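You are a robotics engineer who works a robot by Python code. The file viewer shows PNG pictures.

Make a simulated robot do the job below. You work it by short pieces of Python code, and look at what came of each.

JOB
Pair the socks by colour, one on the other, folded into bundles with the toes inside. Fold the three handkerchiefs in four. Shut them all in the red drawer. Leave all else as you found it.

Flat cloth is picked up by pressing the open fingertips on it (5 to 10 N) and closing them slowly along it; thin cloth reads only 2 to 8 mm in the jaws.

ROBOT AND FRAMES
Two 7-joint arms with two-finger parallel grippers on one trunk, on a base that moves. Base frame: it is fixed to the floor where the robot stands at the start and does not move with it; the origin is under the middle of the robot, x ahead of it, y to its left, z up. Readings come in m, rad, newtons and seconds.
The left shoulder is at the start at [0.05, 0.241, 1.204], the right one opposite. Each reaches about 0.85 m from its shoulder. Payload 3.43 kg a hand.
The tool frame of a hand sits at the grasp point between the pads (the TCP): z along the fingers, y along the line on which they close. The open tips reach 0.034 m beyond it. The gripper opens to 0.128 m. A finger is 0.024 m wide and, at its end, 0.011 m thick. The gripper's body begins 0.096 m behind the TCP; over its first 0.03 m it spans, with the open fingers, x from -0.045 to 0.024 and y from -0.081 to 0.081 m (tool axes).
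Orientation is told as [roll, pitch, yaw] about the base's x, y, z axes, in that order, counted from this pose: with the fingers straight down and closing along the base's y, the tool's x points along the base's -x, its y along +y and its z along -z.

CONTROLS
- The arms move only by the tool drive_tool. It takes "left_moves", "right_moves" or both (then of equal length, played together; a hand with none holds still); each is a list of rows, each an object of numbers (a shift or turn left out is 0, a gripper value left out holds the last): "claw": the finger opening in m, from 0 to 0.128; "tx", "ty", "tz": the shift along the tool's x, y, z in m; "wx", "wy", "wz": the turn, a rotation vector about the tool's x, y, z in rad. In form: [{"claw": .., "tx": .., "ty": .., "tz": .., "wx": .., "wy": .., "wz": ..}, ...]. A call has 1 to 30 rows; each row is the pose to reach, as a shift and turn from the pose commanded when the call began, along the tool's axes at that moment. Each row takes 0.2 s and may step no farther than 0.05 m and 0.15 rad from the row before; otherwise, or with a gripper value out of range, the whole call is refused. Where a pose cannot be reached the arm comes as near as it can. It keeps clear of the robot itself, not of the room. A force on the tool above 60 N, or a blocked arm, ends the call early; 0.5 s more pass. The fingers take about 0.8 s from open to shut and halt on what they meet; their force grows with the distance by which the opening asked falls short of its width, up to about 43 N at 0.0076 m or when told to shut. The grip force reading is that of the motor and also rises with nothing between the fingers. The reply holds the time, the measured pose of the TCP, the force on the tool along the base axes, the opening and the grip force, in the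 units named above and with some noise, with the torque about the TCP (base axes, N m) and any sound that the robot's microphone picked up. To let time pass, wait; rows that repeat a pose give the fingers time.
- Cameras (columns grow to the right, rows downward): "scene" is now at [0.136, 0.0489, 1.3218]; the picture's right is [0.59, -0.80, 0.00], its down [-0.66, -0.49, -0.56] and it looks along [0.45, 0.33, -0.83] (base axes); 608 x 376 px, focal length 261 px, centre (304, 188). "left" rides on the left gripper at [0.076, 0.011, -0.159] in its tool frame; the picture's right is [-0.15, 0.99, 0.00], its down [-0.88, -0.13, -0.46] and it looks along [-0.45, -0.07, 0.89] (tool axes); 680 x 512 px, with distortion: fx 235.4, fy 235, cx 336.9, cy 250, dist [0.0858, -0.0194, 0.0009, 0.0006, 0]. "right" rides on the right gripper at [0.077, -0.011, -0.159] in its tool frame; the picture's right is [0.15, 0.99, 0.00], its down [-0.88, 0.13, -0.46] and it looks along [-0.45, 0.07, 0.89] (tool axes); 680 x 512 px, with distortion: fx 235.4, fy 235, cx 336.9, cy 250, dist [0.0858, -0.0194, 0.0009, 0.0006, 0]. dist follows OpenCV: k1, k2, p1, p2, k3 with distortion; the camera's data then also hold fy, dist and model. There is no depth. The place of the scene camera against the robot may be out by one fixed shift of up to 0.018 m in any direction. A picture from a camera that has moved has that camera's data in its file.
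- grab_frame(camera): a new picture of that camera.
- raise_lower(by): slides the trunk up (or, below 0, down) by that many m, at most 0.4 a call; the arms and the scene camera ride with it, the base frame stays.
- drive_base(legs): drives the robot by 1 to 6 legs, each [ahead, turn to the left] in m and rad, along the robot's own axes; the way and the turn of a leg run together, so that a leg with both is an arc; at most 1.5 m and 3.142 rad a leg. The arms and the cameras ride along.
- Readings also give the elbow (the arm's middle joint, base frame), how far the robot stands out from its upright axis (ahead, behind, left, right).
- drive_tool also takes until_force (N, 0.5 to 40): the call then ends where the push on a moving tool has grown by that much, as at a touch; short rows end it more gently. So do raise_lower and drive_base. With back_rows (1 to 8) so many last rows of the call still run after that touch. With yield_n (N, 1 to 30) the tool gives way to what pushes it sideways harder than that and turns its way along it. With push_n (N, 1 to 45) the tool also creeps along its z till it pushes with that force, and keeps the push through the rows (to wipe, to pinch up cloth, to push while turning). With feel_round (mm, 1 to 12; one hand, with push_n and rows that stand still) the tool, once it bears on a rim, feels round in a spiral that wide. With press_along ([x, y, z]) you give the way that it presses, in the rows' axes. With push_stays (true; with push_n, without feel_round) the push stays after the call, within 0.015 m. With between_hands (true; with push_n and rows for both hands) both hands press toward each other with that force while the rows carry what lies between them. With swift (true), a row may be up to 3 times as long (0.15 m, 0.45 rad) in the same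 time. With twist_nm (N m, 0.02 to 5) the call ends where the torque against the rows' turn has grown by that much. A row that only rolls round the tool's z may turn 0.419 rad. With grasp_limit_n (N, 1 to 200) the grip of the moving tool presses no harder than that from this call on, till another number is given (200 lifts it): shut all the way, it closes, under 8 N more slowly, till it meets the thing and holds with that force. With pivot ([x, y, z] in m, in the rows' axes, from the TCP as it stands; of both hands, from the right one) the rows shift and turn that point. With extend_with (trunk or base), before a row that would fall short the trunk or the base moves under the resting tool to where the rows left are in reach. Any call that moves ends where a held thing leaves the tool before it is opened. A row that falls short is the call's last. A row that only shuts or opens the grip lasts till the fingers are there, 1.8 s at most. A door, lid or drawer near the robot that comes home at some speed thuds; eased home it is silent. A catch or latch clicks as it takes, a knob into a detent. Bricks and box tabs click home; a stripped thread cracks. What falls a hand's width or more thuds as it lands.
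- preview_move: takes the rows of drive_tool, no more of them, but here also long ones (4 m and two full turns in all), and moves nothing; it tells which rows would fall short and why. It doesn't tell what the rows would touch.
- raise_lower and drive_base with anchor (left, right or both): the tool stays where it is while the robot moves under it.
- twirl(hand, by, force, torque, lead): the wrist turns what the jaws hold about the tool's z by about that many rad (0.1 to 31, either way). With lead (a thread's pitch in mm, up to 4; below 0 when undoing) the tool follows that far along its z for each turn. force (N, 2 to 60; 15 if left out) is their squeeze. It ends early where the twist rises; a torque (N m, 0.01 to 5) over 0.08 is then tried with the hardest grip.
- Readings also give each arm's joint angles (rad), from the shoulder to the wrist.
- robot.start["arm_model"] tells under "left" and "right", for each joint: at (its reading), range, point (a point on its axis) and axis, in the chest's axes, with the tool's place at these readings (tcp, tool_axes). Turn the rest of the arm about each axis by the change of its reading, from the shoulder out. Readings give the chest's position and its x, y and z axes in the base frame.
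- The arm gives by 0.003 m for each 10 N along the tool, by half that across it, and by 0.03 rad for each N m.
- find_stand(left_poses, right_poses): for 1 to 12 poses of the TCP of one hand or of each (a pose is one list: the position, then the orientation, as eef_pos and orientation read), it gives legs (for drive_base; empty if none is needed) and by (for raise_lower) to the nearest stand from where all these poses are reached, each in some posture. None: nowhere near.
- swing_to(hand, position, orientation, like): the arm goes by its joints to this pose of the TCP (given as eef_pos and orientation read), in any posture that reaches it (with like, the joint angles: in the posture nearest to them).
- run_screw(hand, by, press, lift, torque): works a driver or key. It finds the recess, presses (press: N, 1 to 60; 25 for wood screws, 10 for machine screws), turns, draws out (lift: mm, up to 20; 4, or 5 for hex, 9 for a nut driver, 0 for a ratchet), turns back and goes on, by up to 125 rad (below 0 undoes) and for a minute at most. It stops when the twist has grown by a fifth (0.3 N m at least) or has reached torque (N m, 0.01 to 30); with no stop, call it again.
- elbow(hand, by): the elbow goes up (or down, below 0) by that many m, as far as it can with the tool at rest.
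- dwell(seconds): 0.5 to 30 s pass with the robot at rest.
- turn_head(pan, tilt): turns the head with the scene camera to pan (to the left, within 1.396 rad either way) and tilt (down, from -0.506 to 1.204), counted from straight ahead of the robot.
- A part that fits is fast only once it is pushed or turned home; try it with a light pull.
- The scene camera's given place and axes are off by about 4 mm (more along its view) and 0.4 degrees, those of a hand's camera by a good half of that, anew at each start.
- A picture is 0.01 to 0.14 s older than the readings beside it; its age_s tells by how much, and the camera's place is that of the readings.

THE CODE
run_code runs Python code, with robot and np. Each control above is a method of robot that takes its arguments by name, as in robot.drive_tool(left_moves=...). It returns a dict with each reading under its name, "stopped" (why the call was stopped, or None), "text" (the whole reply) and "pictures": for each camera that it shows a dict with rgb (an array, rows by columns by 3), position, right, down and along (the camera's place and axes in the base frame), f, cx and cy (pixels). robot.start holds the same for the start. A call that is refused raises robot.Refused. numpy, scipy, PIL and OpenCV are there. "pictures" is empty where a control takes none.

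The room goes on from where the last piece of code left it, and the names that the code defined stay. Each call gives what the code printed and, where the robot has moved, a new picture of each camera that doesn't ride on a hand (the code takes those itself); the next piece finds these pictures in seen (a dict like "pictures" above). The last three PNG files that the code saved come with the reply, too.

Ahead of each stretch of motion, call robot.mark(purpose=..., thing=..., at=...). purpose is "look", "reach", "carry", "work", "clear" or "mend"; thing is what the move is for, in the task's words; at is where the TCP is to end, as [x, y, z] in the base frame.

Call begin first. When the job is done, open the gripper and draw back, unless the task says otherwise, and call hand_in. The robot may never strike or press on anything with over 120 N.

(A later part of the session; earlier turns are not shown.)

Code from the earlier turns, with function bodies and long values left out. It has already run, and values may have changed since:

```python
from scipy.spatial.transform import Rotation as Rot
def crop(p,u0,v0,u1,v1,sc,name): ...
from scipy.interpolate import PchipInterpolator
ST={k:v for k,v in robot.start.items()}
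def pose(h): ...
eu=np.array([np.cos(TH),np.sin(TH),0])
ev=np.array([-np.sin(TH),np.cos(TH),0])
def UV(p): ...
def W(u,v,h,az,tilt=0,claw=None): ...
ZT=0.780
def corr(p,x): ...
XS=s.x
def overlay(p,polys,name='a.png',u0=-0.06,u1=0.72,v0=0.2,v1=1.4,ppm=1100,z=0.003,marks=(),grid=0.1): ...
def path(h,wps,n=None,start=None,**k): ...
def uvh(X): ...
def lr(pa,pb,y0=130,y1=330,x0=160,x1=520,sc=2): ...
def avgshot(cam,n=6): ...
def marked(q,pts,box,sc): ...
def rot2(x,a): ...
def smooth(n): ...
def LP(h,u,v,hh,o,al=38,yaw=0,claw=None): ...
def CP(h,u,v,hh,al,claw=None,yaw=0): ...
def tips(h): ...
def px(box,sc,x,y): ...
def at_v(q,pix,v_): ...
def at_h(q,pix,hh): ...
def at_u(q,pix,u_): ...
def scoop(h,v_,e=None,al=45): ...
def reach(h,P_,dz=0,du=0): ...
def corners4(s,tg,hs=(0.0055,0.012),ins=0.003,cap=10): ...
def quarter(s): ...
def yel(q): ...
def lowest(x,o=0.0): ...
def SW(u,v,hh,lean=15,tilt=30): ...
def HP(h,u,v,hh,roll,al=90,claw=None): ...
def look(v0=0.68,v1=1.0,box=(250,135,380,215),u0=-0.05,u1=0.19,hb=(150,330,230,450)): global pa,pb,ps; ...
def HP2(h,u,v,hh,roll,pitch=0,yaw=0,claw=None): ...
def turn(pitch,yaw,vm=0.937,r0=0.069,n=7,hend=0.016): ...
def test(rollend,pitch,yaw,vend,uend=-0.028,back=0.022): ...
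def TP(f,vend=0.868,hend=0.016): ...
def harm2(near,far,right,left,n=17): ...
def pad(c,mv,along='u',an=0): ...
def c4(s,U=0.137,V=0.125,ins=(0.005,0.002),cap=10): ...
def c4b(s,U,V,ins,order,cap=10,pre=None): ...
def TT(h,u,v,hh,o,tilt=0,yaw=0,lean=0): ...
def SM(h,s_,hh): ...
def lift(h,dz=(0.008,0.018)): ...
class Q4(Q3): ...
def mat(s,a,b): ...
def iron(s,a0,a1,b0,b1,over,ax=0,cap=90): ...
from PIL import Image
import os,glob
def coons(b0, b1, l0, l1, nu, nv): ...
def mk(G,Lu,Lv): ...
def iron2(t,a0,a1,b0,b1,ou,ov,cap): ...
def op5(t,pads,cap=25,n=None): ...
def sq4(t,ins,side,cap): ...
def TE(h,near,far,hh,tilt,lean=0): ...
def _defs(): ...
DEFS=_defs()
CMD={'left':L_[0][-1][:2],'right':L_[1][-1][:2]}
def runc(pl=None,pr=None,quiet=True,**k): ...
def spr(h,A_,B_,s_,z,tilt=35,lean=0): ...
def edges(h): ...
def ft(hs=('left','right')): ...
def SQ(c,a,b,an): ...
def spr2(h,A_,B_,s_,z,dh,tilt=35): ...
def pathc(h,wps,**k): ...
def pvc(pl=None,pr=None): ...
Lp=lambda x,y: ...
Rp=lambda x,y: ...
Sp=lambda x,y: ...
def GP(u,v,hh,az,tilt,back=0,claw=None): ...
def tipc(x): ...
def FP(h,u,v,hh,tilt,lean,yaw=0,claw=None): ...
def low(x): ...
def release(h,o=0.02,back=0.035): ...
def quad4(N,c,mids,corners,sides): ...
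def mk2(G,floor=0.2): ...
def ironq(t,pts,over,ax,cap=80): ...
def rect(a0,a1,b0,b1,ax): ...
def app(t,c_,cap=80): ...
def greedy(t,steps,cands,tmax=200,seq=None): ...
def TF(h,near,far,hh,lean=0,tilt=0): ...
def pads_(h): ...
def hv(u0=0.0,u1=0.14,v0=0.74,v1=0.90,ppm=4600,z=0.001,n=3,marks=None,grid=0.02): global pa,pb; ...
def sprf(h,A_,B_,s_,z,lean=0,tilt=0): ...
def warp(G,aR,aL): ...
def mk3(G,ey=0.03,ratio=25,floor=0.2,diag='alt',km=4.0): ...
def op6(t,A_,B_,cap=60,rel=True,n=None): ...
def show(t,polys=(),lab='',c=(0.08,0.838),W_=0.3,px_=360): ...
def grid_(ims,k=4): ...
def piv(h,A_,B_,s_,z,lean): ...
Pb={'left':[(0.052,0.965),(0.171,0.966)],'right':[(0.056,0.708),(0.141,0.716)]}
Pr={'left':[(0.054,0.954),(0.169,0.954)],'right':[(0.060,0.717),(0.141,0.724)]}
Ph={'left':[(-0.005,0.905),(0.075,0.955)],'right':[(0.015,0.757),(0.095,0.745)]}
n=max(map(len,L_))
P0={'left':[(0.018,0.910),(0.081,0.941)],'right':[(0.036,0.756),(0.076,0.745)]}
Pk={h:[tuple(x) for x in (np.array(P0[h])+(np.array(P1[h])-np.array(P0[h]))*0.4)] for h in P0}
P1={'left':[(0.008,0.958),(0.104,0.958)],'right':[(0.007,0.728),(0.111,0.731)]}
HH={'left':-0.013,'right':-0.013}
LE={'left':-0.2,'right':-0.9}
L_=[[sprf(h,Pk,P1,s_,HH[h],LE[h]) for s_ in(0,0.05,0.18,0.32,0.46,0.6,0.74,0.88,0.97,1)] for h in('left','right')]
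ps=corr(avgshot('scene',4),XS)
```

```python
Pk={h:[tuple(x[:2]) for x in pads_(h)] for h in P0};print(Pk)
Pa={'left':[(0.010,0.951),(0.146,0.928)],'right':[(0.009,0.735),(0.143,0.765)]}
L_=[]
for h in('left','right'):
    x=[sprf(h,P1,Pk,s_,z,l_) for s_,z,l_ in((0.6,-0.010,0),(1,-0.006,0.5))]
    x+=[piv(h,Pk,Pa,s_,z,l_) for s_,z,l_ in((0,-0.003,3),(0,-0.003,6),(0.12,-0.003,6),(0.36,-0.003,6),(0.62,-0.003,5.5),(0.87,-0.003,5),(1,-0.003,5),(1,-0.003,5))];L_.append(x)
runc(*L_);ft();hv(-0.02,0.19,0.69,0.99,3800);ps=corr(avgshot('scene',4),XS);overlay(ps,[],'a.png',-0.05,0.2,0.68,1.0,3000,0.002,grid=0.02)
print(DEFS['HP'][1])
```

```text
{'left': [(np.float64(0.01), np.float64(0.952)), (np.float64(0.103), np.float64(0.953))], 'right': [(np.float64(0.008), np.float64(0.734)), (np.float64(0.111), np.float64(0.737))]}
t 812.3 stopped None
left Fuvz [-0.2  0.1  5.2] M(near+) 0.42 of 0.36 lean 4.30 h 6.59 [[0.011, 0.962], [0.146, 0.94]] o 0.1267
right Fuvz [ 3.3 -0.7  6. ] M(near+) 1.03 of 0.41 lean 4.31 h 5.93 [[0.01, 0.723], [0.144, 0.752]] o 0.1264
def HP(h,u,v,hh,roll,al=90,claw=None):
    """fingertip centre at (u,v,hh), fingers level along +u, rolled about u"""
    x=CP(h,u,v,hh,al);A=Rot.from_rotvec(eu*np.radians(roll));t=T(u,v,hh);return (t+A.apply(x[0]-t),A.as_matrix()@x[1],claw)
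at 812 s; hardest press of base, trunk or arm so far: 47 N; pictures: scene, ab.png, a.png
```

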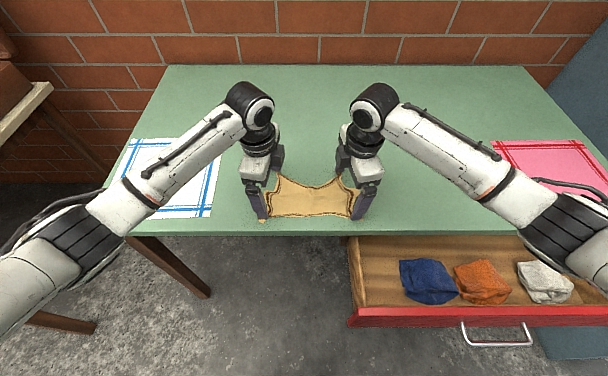

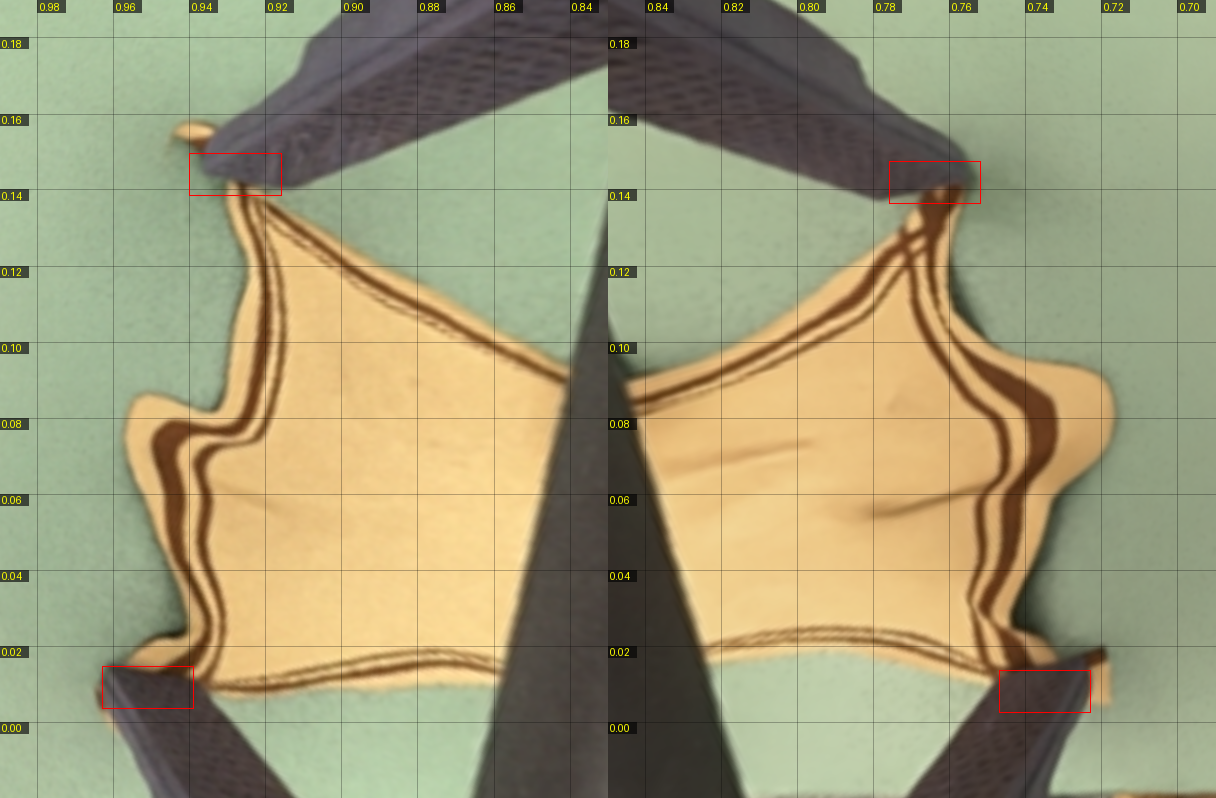

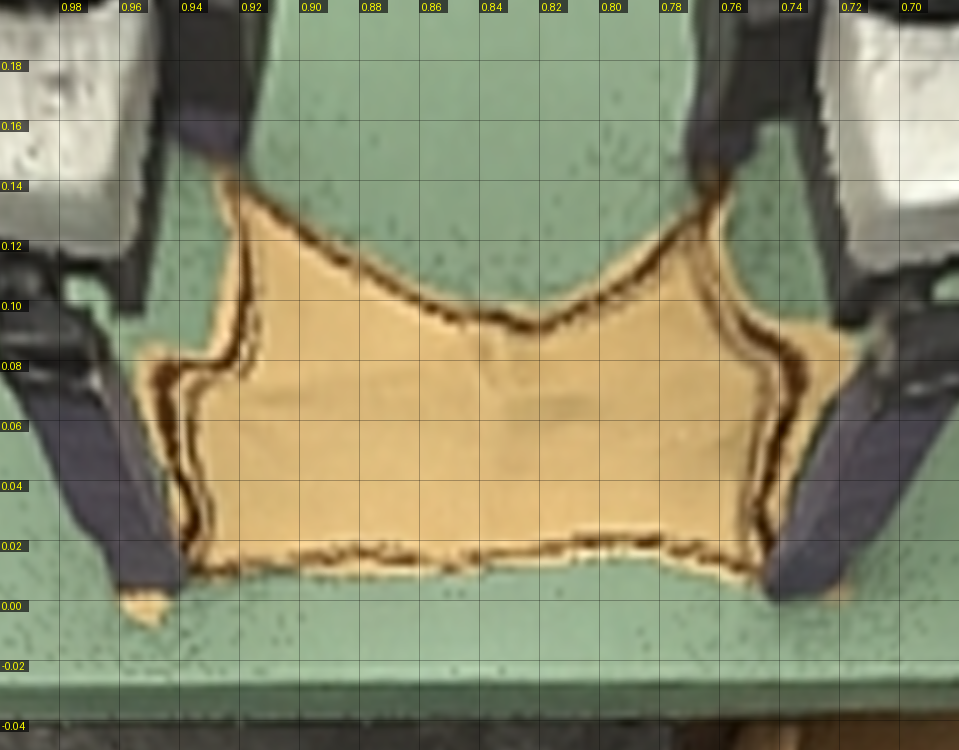

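```python
Pa2={'left':[(0.010,0.951),(0.144,0.927)],'right':[(0.009,0.735),(0.137,0.764)]}
P1={'left':[(-0.004,0.958),(0.121,0.955)],'right':[(-0.004,0.727),(0.121,0.722)]}
HH={'left':-0.012,'right':-0.012};LE={'left':-0.3,'right':-0.7};L_=[]
for h in('left','right'):
    x=[piv(h,Pa,Pa2,s_,z,l_) for s_,z,l_ in((0.7,-0.003,4.5),(1,-0.003,3.5),(1,-0.005,1.5),(1,-0.009,LE[h]),(1,HH[h],LE[h]))]
    x+=[sprf(h,Pa2,P1,s_,HH[h],LE[h]) for s_ in(0.03,0.12,0.24,0.36,0.48,0.6,0.72,0.84,0.94,1)];L_.append(x)
runc(*L_);ft();hv(-0.03,0.16,0.69,0.99,3800);ps=corr(avgshot('scene',4),XS);overlay(ps,[],'a.png',-0.05,0.2,0.68,1.0,3000,0.002,grid=0.02)
```

```text
t 815.8 stopped None
left Fuvz [ 5.1 -5.7 21.5] M(near+) 0.17 of 1.34 lean 0.00 h 0.91 [[-0.0, 0.966], [0.125, 0.962]] o 0.1141
right Fuvz [ 6.4  6.8 22.4] M(near+) 0.89 of 1.39 lean -0.12 h 0.18 [[-0.001, 0.719], [0.123, 0.714]] o 0.1134
at 816 s; hardest press of base, trunk or arm so far: 47 N; pictures: scene, ab.png, a.png
```

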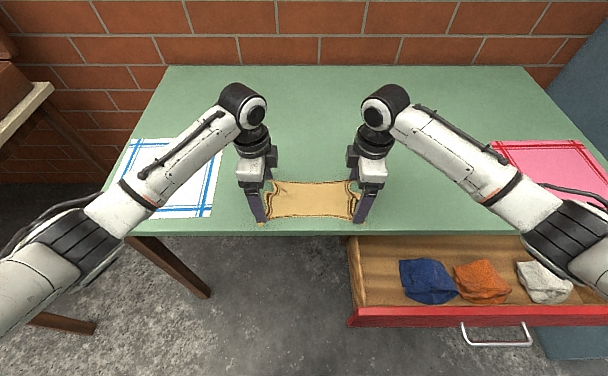

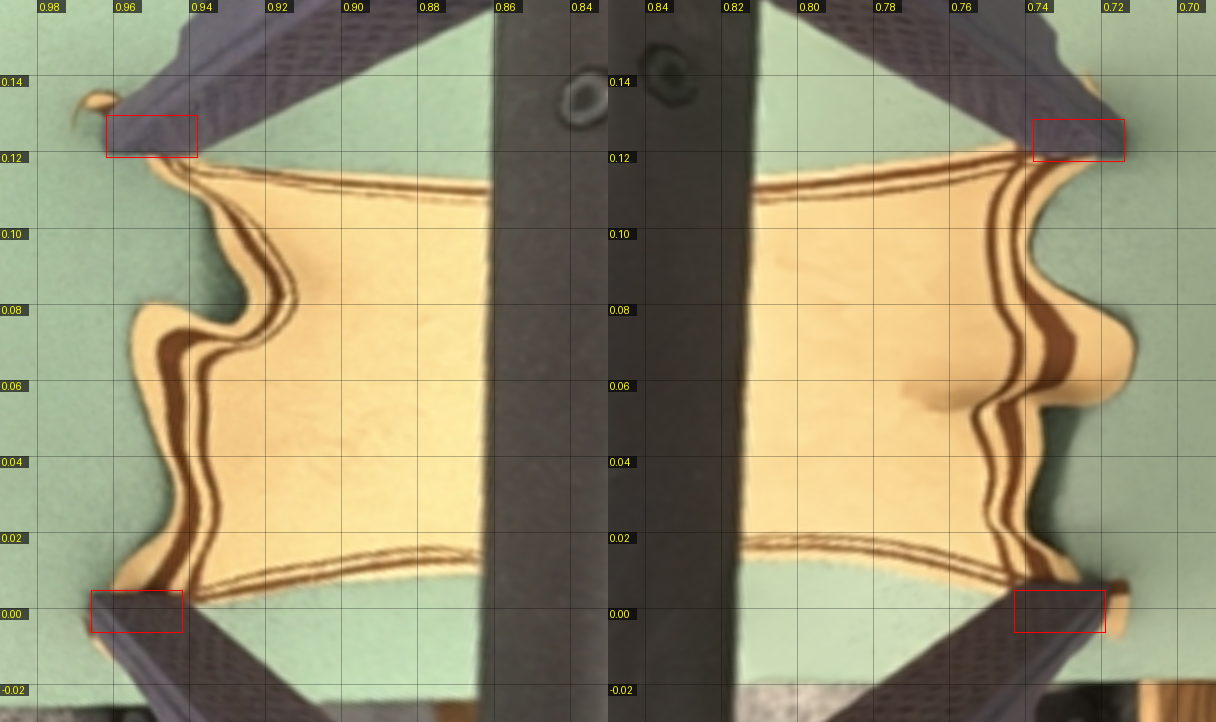

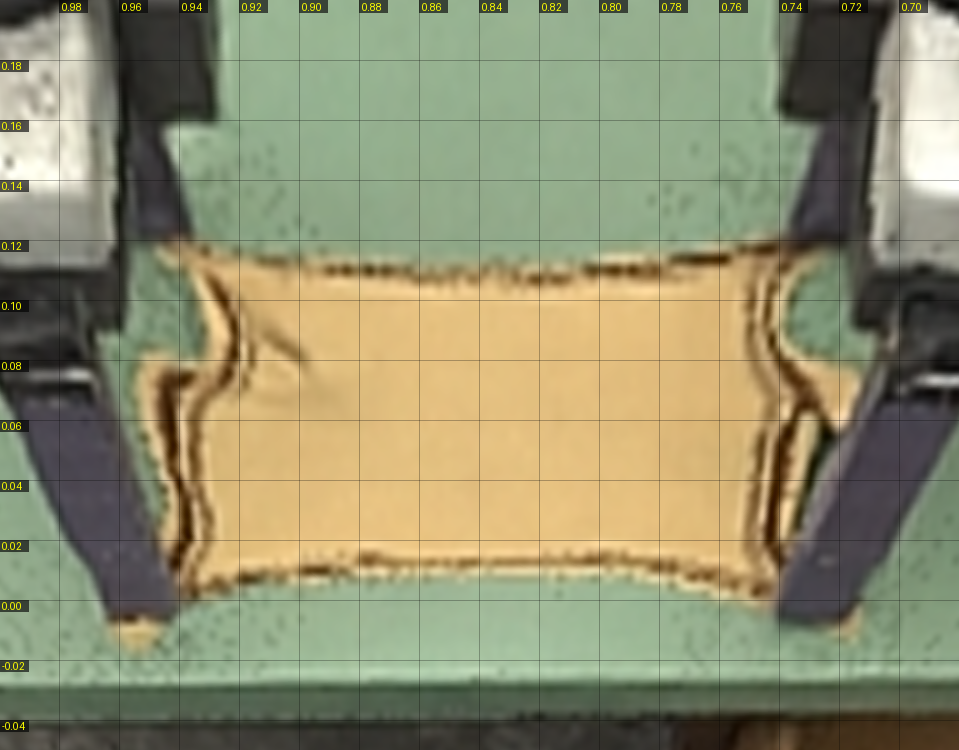

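```python
dv_=0.062;du_=-0.016
P2={'left':[(-0.004+du_,0.948+dv_),(0.121+du_,0.946+dv_)],'right':[(-0.004+du_,0.735+dv_),(0.121+du_,0.730+dv_)]}
L_=[]
for h in('left','right'):
    x=[sprf(h,P1,P2,s_,z,LE[h]) for s_,z in((0.03,-0.009),(0.15,-0.007),(0.35,-0.006),(0.55,-0.006),(0.75,-0.006),(0.93,-0.005),(1,-0.004),(1,0.0),(1,0.008),(1,0.02))];L_.append(x)
def LV(u,v,hh,o,pitch=0,roll=0,yaw=0.0):
    """left hand level, camera up; tips at u, middle at v, lower side faces at hh; pitch>0 tips down about the TCP; roll>0 lowers the right finger"""
    x=HP('left',u,v,hh+0.012,90);A=Rot.from_euler('z',np.radians(yaw))*Rot.from_rotvec(ev*np.radians(pitch))*Rot.from_rotvec(eu*np.radians(roll))
    return (x[0],A.as_matrix()@x[1],o)
x=LV(0.098,0.975,0.0,0.004);print(np.round(np.array([eu,ev,[0,0,1]])@x[1],2),uvh(x[0]),reach('left',x))
wl=[HP2('left',0.03,1.0,0.085,25,-0,0,0.06)]
wl=[(lambda y:(y[0],y[1],0.06))(TT('left',0.05,1.0,0.07,0.06,0,0,30)),HP2('left',0.085,0.985,0.085,60,22,0,0.02),LV(0.098,0.972,0.045,0.004),LV(0.098,0.972,0.012,0.004)]
pl2=path('left',wl,start=L_[0][-1][:2],claw0=0.114,w=0.62)
pr2=path('right',[TT('right',0.05,0.70,0.06,0.08,10)],start=L_[1][-1][:2],claw0=0.114,n=9)
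print(len(pl2));t_=pvc(L_[0]+pl2[:20],L_[1]+pr2+[pr2[-1]]*11)
def bodylow(x):
    c=np.array([uvh(x[0]+x[1]@[a,b,z]) for a in(-0.045,0.024) for b in(-0.081,0.081) for z in(-0.096,-0.126)]);on=c[c[:,0]>-0.028];return round(on[:,2].min(),3) if len(on) else None
print([(bodylow(y),round(low(y),3)) for y in pl2])
```

```text
[[-0.  0.  1.]
 [-0. -1.  0.]
 [ 1. -0.  0.]] [0.064 0.975 0.012] (np.float64(0.0), np.float64(1.44), np.float64(-1.58))
23
preview(30): every row is in reach
[(np.float64(0.157), np.float64(0.023)), (np.float64(0.178), np.float64(0.033)), (np.float64(0.204), np.float64(0.046)), (np.float64(0.225), np.float64(0.058)), (np.float64(0.238), np.float64(0.066)), (np.float64(0.239), np.float64(0.067)), (np.float64(0.235), np.float64(0.066)), (np.float64(0.229), np.float64(0.065)), (np.float64(0.221), np.float64(0.065)), (np.float64(0.212), np.float64(0.065)), (np.float64(0.201), np.float64(0.065)), (np.float64(0.189), np.float64(0.065)), (np.float64(0.176), np.float64(0.065)), (np.float64(0.162), np.float64(0.065)), (np.float64(0.199), np.float64(0.066)), (np.float64(0.187), np.float64(0.066)), (np.float64(0.173), np.float64(0.066)), (np.float64(0.156), np.float64(0.065)), (np.float64(0.137), np.float64(0.062)), (None, np.float64(0.056)), (None, np.float64(0.047)), (None, np.float64(0.024)), (None, np.float64(0.012))]
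at 816 s; hardest press of base, trunk or arm so far: 47 N; pictures: scene
```

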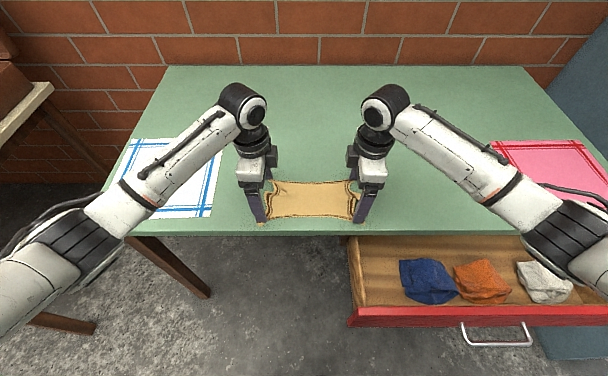

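```python
pl2=path('left',wl[:-1],start=L_[0][-1][:2],claw0=0.114,w=0.66,n=20);print(len(pl2))
pr2=path('right',[TT('right',0.05,0.70,0.06,0.08,10)],start=L_[1][-1][:2],claw0=0.114,n=9)
robot.mark(purpose='mend',thing='yellow handkerchief: iron out its gathered sides',at=[float(x) for x in wl[-1][0]])
runc(L_[0],L_[1]);runc(pl2,pr2+[pr2[-1]]*(len(pl2)-9))
pa=avgshot('left',4);pb=avgshot('right',3);overlay(pa,[],'a.png',-0.05,0.16,0.76,1.08,3400,0.001,grid=0.02);ps=corr(avgshot('scene',4),XS);overlay(ps,[],'c.png',-0.06,0.16,0.76,1.08,3000,0.002,grid=0.02)
```

```text
20
t 818.7 stopped None
t 824.0 stopped None
at 824 s; hardest press of base, trunk or arm so far: 47 N; pictures: scene, a.png, c.png
```

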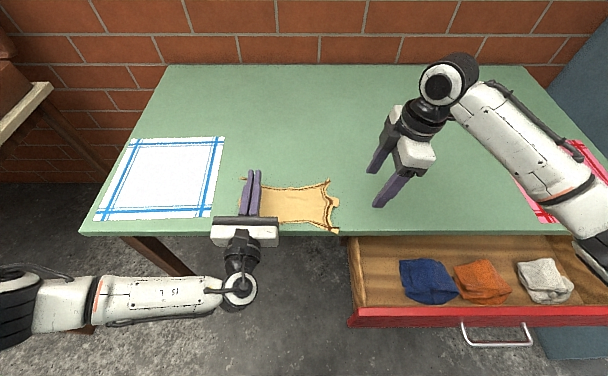

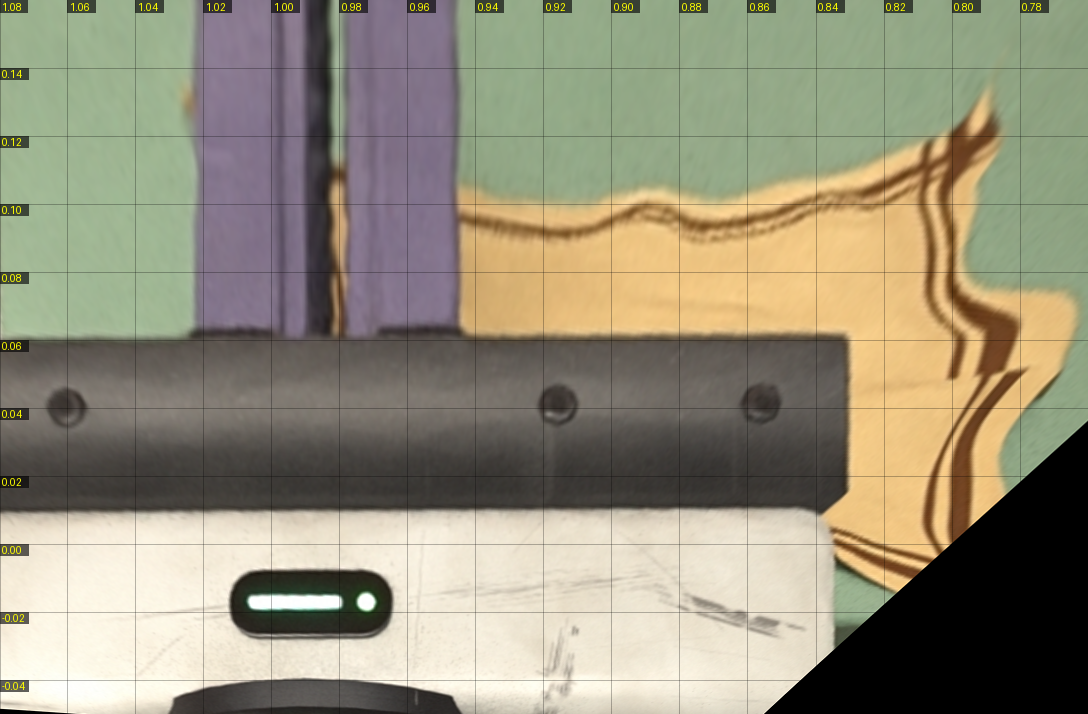

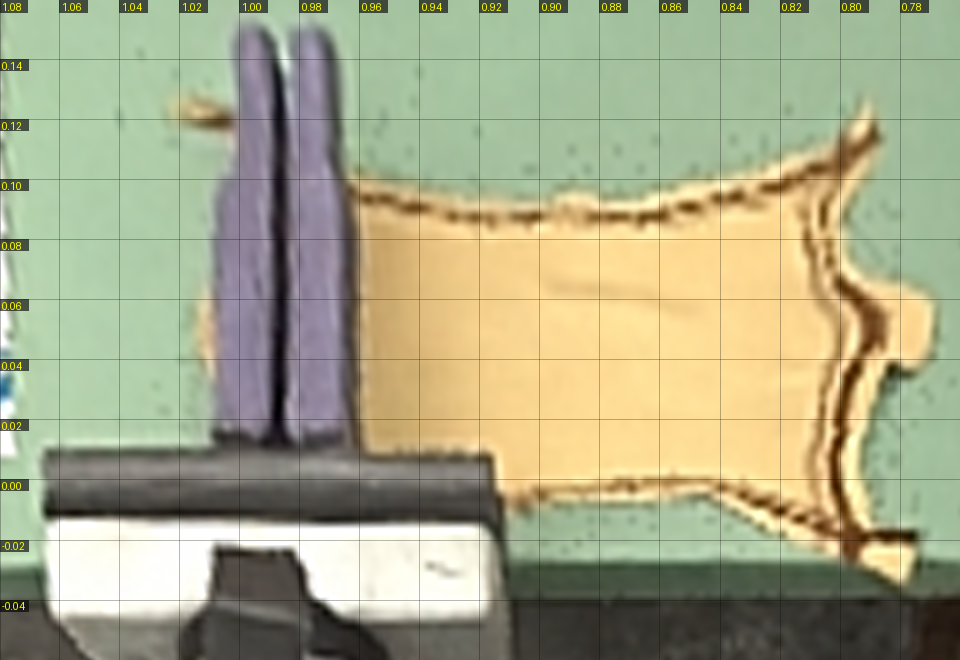

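```python
vin=0.964
def LO(vin,o,hh,side=1,**k): return LV(0.098,vin+side*o/2,hh,o,**k)
pl=[LO(vin,0.004,z,pitch=-0.4) for z in(0.036,0.026,0.016,0.008,0.004)]
runc(pl);
def ftl(h='left'):
    F=np.array(ST[h+'_force']);M=np.array(ST[h+'_ft_torque']);p_,R_=pose(h)
    print('Fuvz',np.round([F@eu,F@ev,F[2]],1),'Muvz',np.round([M@eu,M@ev,M[2]],2),'tcp',np.round(np.r_[UV(p_),p_[2]-ZT],4),'pitch %.2f roll %.2f'%(-np.degrees(R_[2,2]),np.degrees(R_[2,1])),'o',ST[h+'_opening'])
ftl()
if abs(ST['left_force'][2])<7:
    runc([LO(vin,0.004,z,pitch=-0.4) for z in(0.002,0.0,-0.002,-0.004,-0.004)]);ftl()
```

```text
t 825.7 stopped None
Fuvz [-1.1 -3.7  2.7] Muvz [-0.51  0.22  0.7 ] tcp [0.0636 0.9655 0.0163] pitch -0.27 roll -0.07 o 0.0
t 826.9 stopped None
Fuvz [-4.8 -2.5 17.7] Muvz [-0.4   0.98  0.64] tcp [0.0639 0.9653 0.014 ] pitch 0.09 roll -0.05 o 0.004
at 827 s; hardest press of base, trunk or arm so far: 47 N; pictures: scene
```

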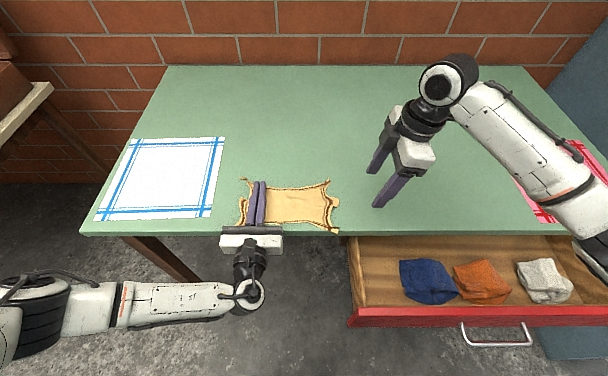

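```python
runc([LO(vin,0.004,-0.005,pitch=0.5)]*3);ftl()
pa=avgshot('left',4);pb=avgshot('right',4);crop(pb,220,200,470,330,4,'r.png')
```

```text
t 827.6 stopped None
Fuvz [-4.5 -2.3 17.4] Muvz [-0.39  0.52  0.5 ] tcp [0.064  0.9653 0.0138] pitch 0.50 roll 0.00 o 0.004
at 828 s; hardest press of base, trunk or arm so far: 47 N; pictures: scene, r.png
```

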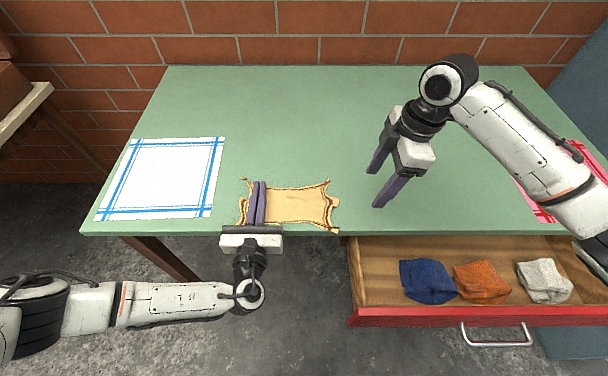

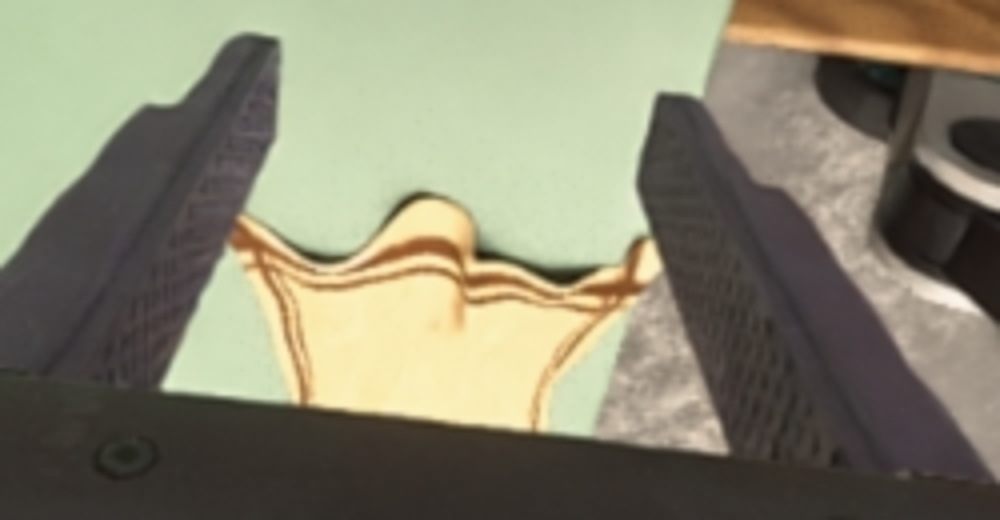

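```python
pa0=avgshot('left',3);ps0=corr(avgshot('scene',4),XS)
runc([LO(vin,o_,-0.006,pitch=0.5) for o_ in(0.006,0.011,0.016,0.021,0.025,0.025)]);ftl()
pa=avgshot('left',4);ps=corr(avgshot('scene',4),XS)
def side2(ps_,name,**k):
    o=[]
    for p_ in ps_: overlay(p_,[],'t.png',**k);o.append(np.array(Image.open('t.png').convert('RGB')))
    os.remove('t.png');Image.fromarray(np.hstack(o)).save(name)
side2([pa0,pa],'a.png',u0=-0.01,u1=0.15,v0=0.90,v1=1.06,ppm=4200,z=0.001,grid=0.02)
side2([ps0,ps],'c.png',u0=-0.04,u1=0.15,v0=0.88,v1=1.07,ppm=3600,z=0.001,grid=0.02)
```

```text
t 829.0 stopped None
Fuvz [-1.2 -7.7 18.4] Muvz [-0.29  0.47  0.86] tcp [0.0647 0.9723 0.0139] pitch 0.39 roll 0.02 o 0.0245
at 829 s; hardest press of base, trunk or arm so far: 47 N; pictures: scene, a.png, c.png
```

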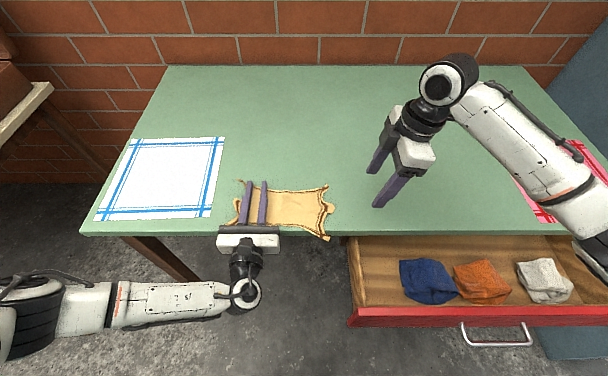

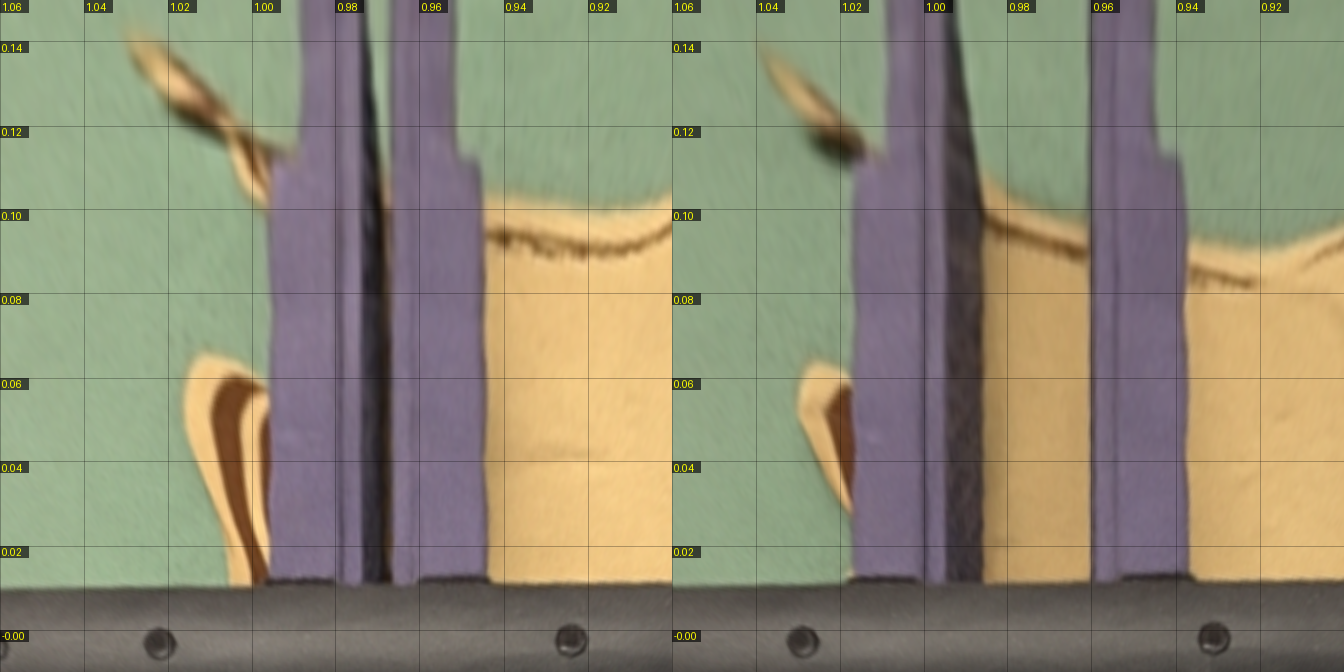

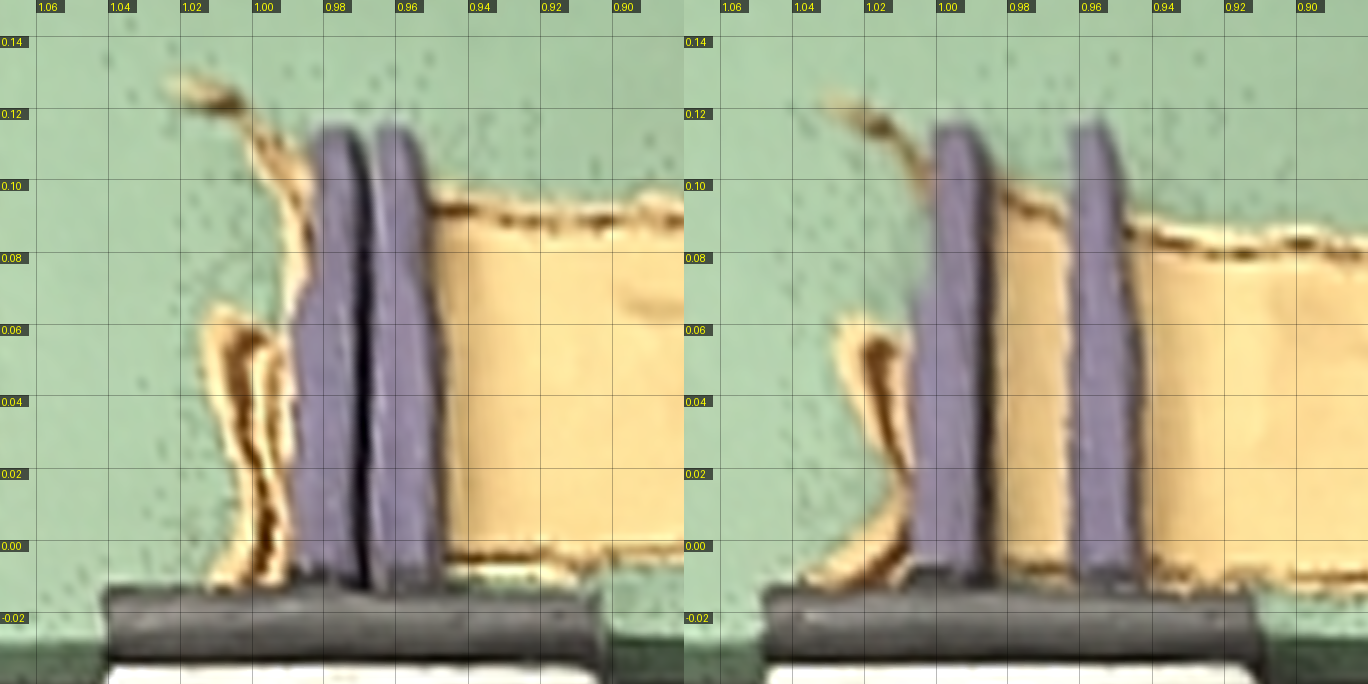

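```python
o=[]
for p_ in(ps0,ps): overlay(p_,[],'t.png',u0=-0.06,u1=0.14,v0=0.74,v1=1.06,ppm=3300,z=0.001,grid=0.02);o.append(np.array(Image.open('t.png').convert('RGB')))
os.remove('t.png');Image.fromarray(np.vstack(o)).save('c.png')
# finger outline as the right camera sees its own fingers, and the left ones from the head
pb=avgshot('right',3);crop(ps,360,100,440,215,8,'r.png')
```

```text
at 829 s; hardest press of base, trunk or arm so far: 47 N; pictures: c.png, r.png
```

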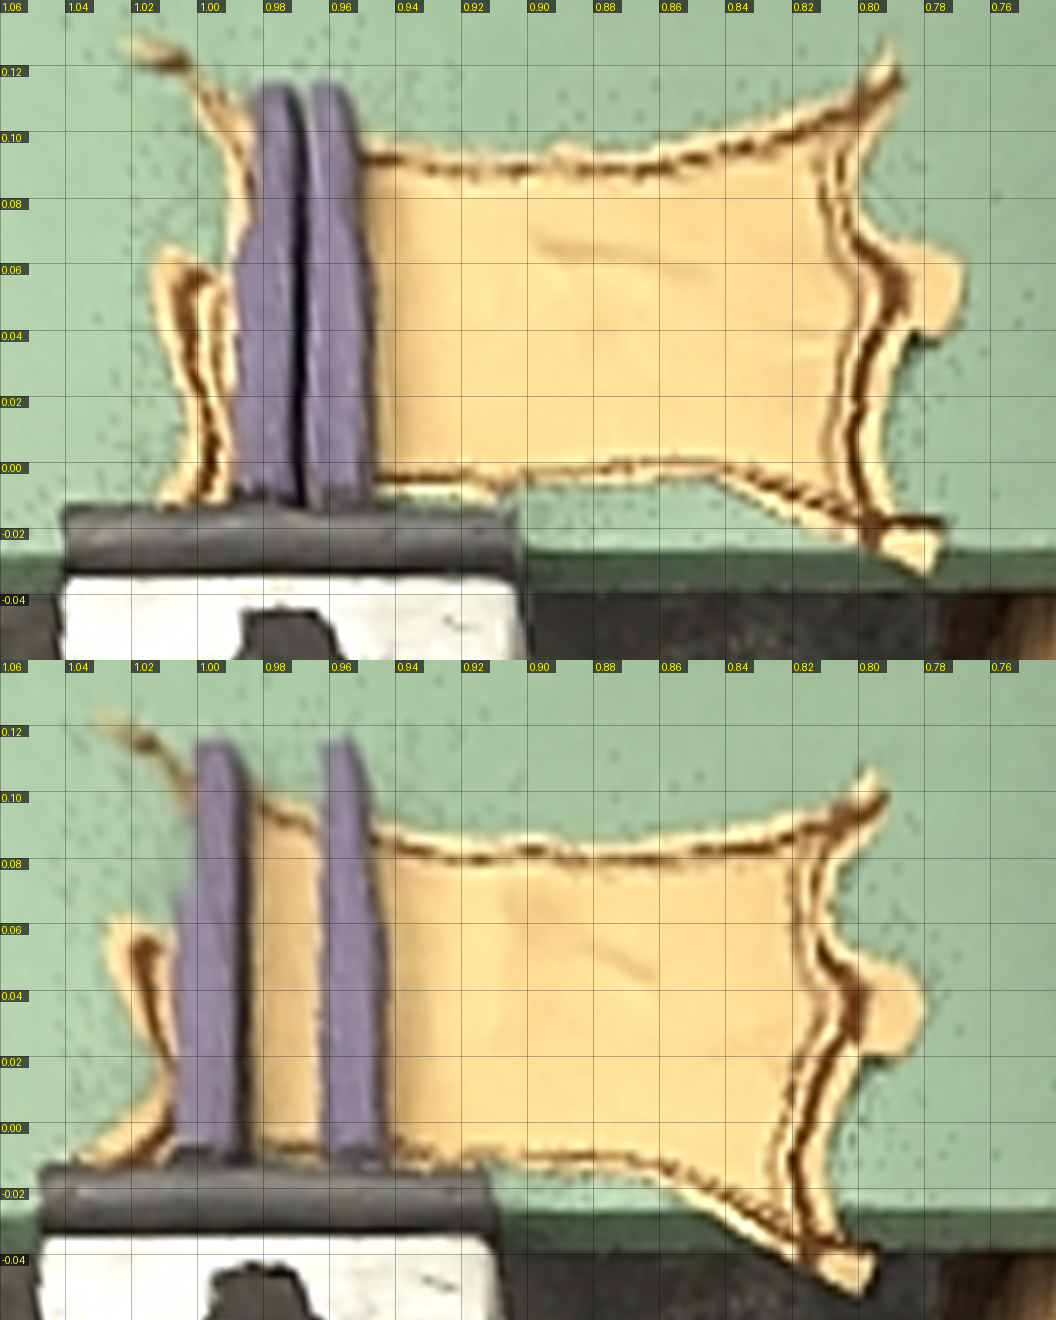

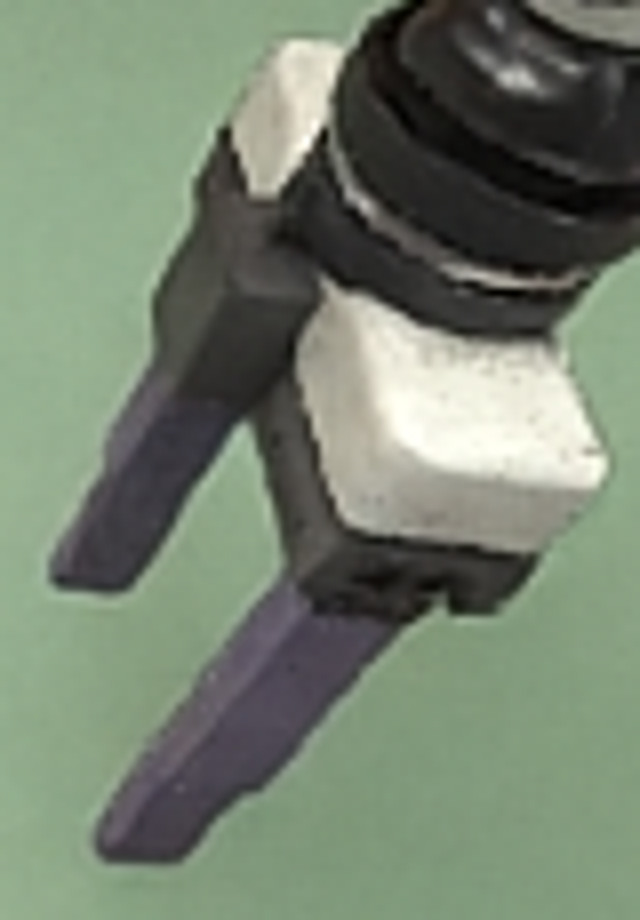

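```python
c0=np.array((0.039,0.909));c1=np.array((0.081,0.852));a0_,a1_=174,269
pl=[LO(vin,0.025,z,pitch=0.5) for z in(0.0,0.012,0.035)]
pl+=path('left',[HP2('left',0.085,0.95,0.075,90,25,0,0.06),HP2('left',0.055,0.92,0.055,90,62,-3,0.11),W(*c0,0.018,a0_,0,0.125)],start=pl[-1][:2],claw0=0.025,w=0.62)
pl+=[W(*c0,z,a0_,0,0.125) for z in(0.008,0.001,-0.0012)];n1=len(pl)
n=15;ss=np.cumsum(np.minimum(1,np.minimum(np.arange(1,n+1),np.arange(n,0,-1))/2));ss/=ss[-1]
cpath=PchipInterpolator([0,0.3,0.6,1],np.array([c0,(0.085,0.895),(0.105,0.873),c1]))
pl2=[W(*cpath(s_),-0.0012,a0_+(a1_-a0_)*s_,0,0.125) for s_ in ss]
print(n1,[(bodylow(y),round(low(y),3)) for y in pl[:9]],np.diff(ss).max()*95*np.pi/180)
t_=pvc(pl+pl2[:30-n1]);print([reach('left',x) for x in pl2[::4]])
```

```text
21 [(None, np.float64(-0.0)), (None, np.float64(0.012)), (None, np.float64(0.035)), (None, np.float64(0.038)), (None, np.float64(0.048)), (None, np.float64(0.059)), (np.float64(0.145), np.float64(0.064)), (np.float64(0.156), np.float64(0.063)), (np.float64(0.163), np.float64(0.06))] 0.11843305638532962
preview(30): every row is in reach
[(np.float64(0.0), np.float64(1.35), np.float64(-1.77)), (np.float64(0.0), np.float64(1.09), np.float64(-1.75)), (np.float64(0.0), np.float64(0.9), np.float64(-1.71)), (np.float64(0.0), np.float64(0.94), np.float64(-1.74))]
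at 829 s; hardest press of base, trunk or arm so far: 47 N; pictures: scene
```

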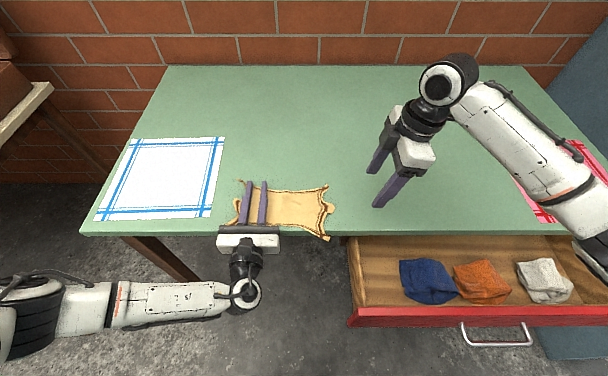

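```python
robot.mark(purpose='mend',thing='yellow handkerchief: turn its short side to the table edge',at=[float(x) for x in pl2[-1][0]])
runc(pl);ft(['left']);runc(pl2);ft(['left'])
pa=avgshot('left',3);pb=avgshot('right',3);ps=corr(avgshot('scene',4),XS);side2([pa,pb,ps],'a.png',u0=-0.07,u1=0.23,v0=0.76,v1=0.95,ppm=2700,z=0.001,grid=0.02)
```

```text
t 833.4 stopped None
left Fuvz [-0.3 -1.4  4.7] M(near+) -0.60 of 0.32 lean 0.00 h 1.14 [[0.043, 0.84], [0.057, 0.975]] o 0.1246
t 836.9 stopped None
left Fuvz [ 3.1 -0.1  6.7] M(near+) 0.57 of 0.45 lean -0.11 h 1.25 [[0.014, 0.865], [0.149, 0.862]] o 0.1246
at 837 s; hardest press of base, trunk or arm so far: 47 N; pictures: scene, a.png
```

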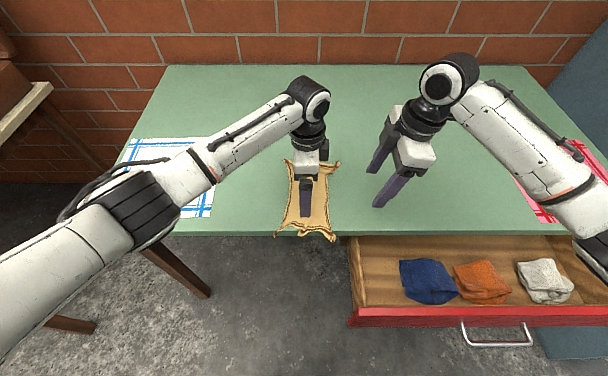

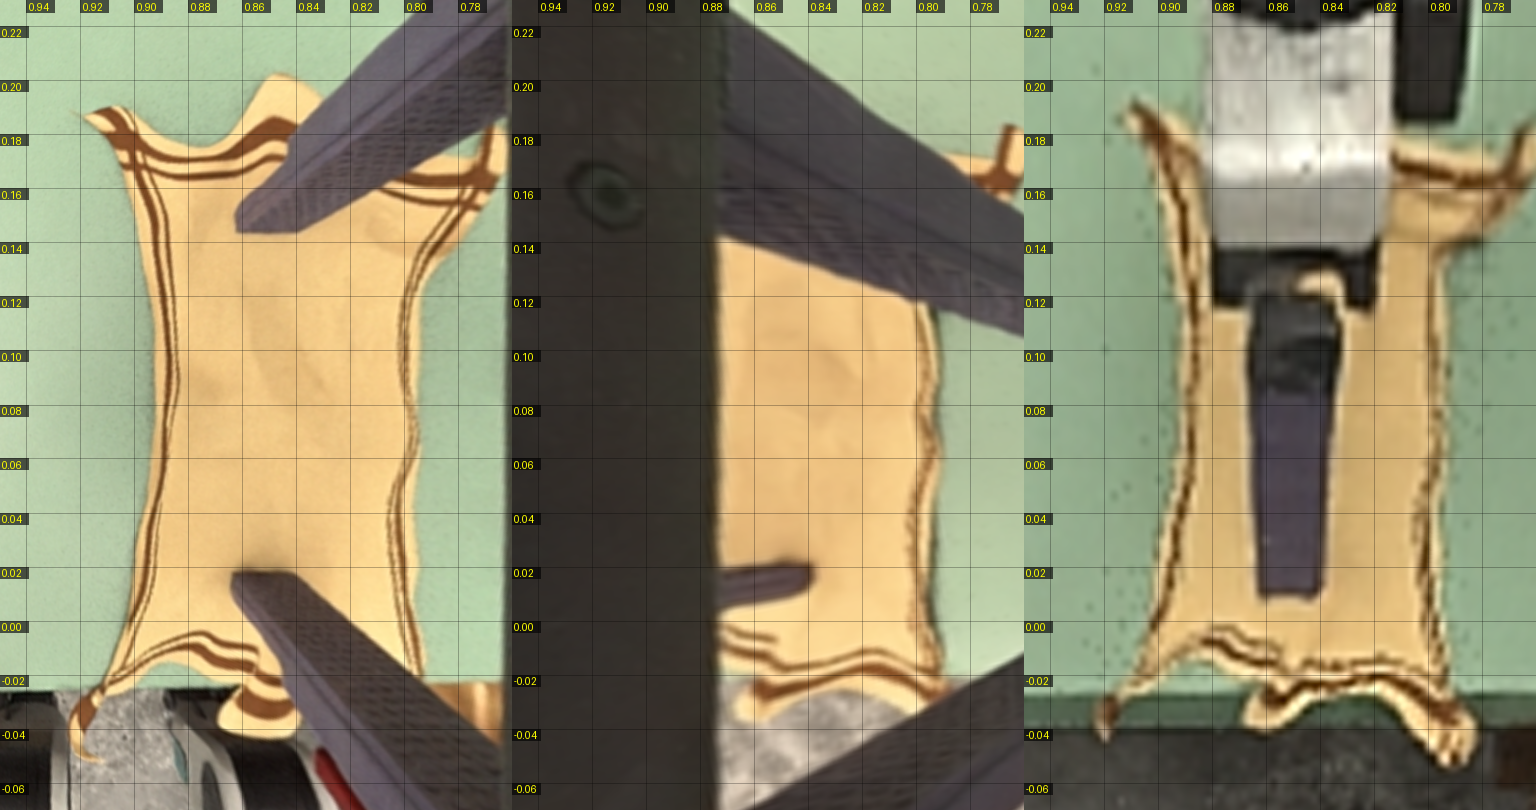

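```python
VS={'left':0.916,'right':0.794};EG={'left':-0.0255,'right':-0.024}
def appr(h,v_,e): return [LP(h,e-0.045,v_,0.003,0.047,45),LP(h,e-0.026,v_,-0.019,0.045,45)]
pl=[W(*c1,z,a1_,0,0.125) for z in(0.003,0.014)]
pl+=path('left',[TT('left',0.02,0.89,0.05,0.08,0,0,18),LP('left',-0.055,0.916,0.02,0.05,38)]+appr('left',VS['left'],EG['left']),start=pl[-1][:2],claw0=0.125,n=16)
pr=path('right',[TT('right',-0.01,0.745,0.055,0.06,4,0,22),LP('right',-0.055,0.785,0.02,0.05,38)]+appr('right',VS['right'],EG['right']),start=CMD['right'],n=len(pl))
t_=pvc(pl,pr)
if 'every row is in reach' in t_ and len(pl)==len(pr):
    robot.mark(purpose='reach',thing='yellow handkerchief: its two near corners',at=[float(x) for x in scoop('left',VS['left'],EG['left'])[-1][0]])
    runc(pl,pr);pa=avgshot('left',3);pb=avgshot('right',3);lr(pa,pb,150,300,240,440,3.6)
```

```text
preview(18): every row is in reach
t 840.9 stopped None
at 841 s; hardest press of base, trunk or arm so far: 47 N; pictures: scene, lr.png
```

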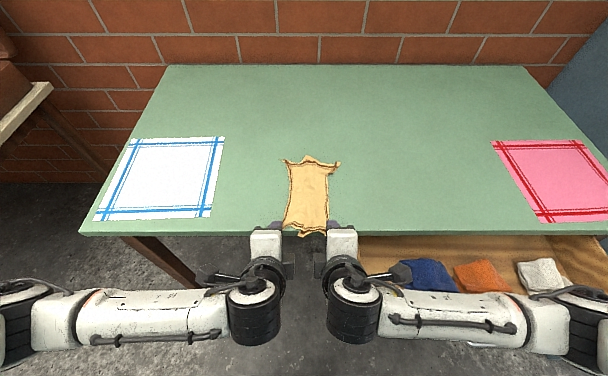

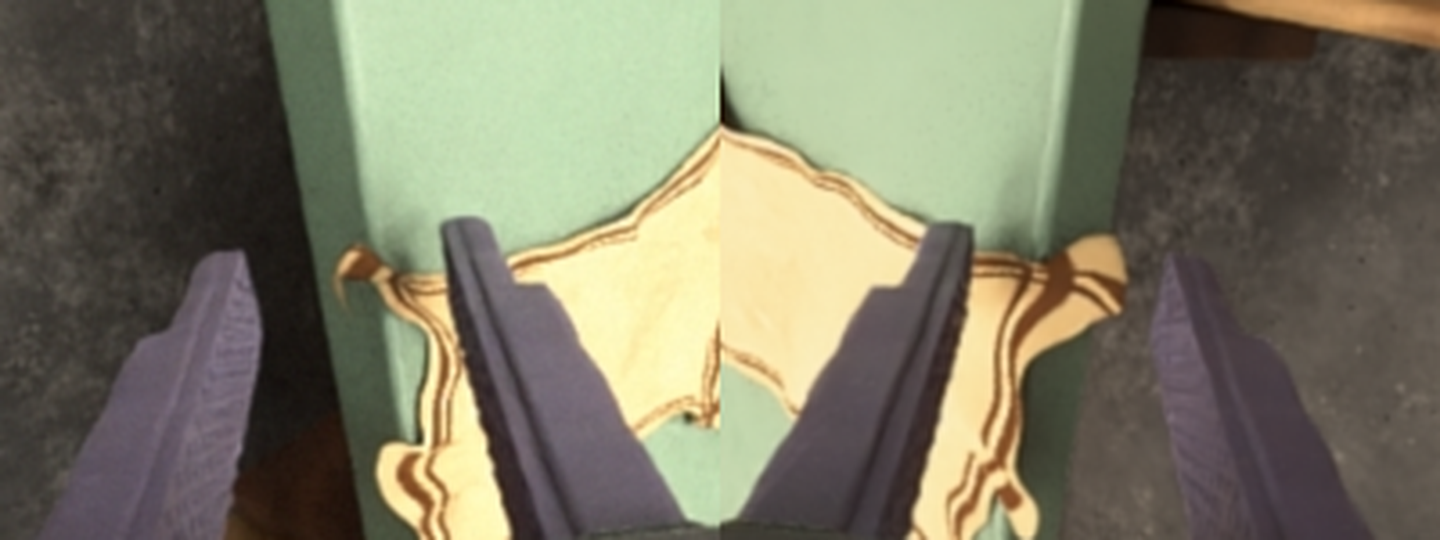

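```python
runc(scoop('left',VS['left'],EG['left']),scoop('right',VS['right'],EG['right']));print(ST['left_opening'],ST['right_opening'])
if min(ST['left_opening'],ST['right_opening'])>0.0008:
    L_=[path(h,[CP(h,-0.04,VS[h],0.03,44,0.0),CP(h,-0.042,VS[h],0.06,38,0.0),CP(h,-0.01,VS[h],0.075,28,0.0)],start=CMD[h],n=9,claw0=0) for h in('left','right')]
    robot.mark(purpose='work',thing='yellow handkerchief: first fold',at=[float(x) for x in CP('left',0.13,0.905,0.004,0)[0]])
    runc(*L_);pa=avgshot('left',3);pb=avgshot('right',3);ps=corr(avgshot('scene',4),XS);side2([pa,pb,ps],'a.png',u0=-0.03,u1=0.21,v0=0.73,v1=0.95,ppm=2300,z=0.001,grid=0.02);lr(pa,pb,100,330,200,480,2.5)
```

```text
t 843.3 stopped None
0.0018 0.0018
t 845.8 stopped None
at 847 s; hardest press of base, trunk or arm so far: 47 N; pictures: scene, a.png, lr.png
```

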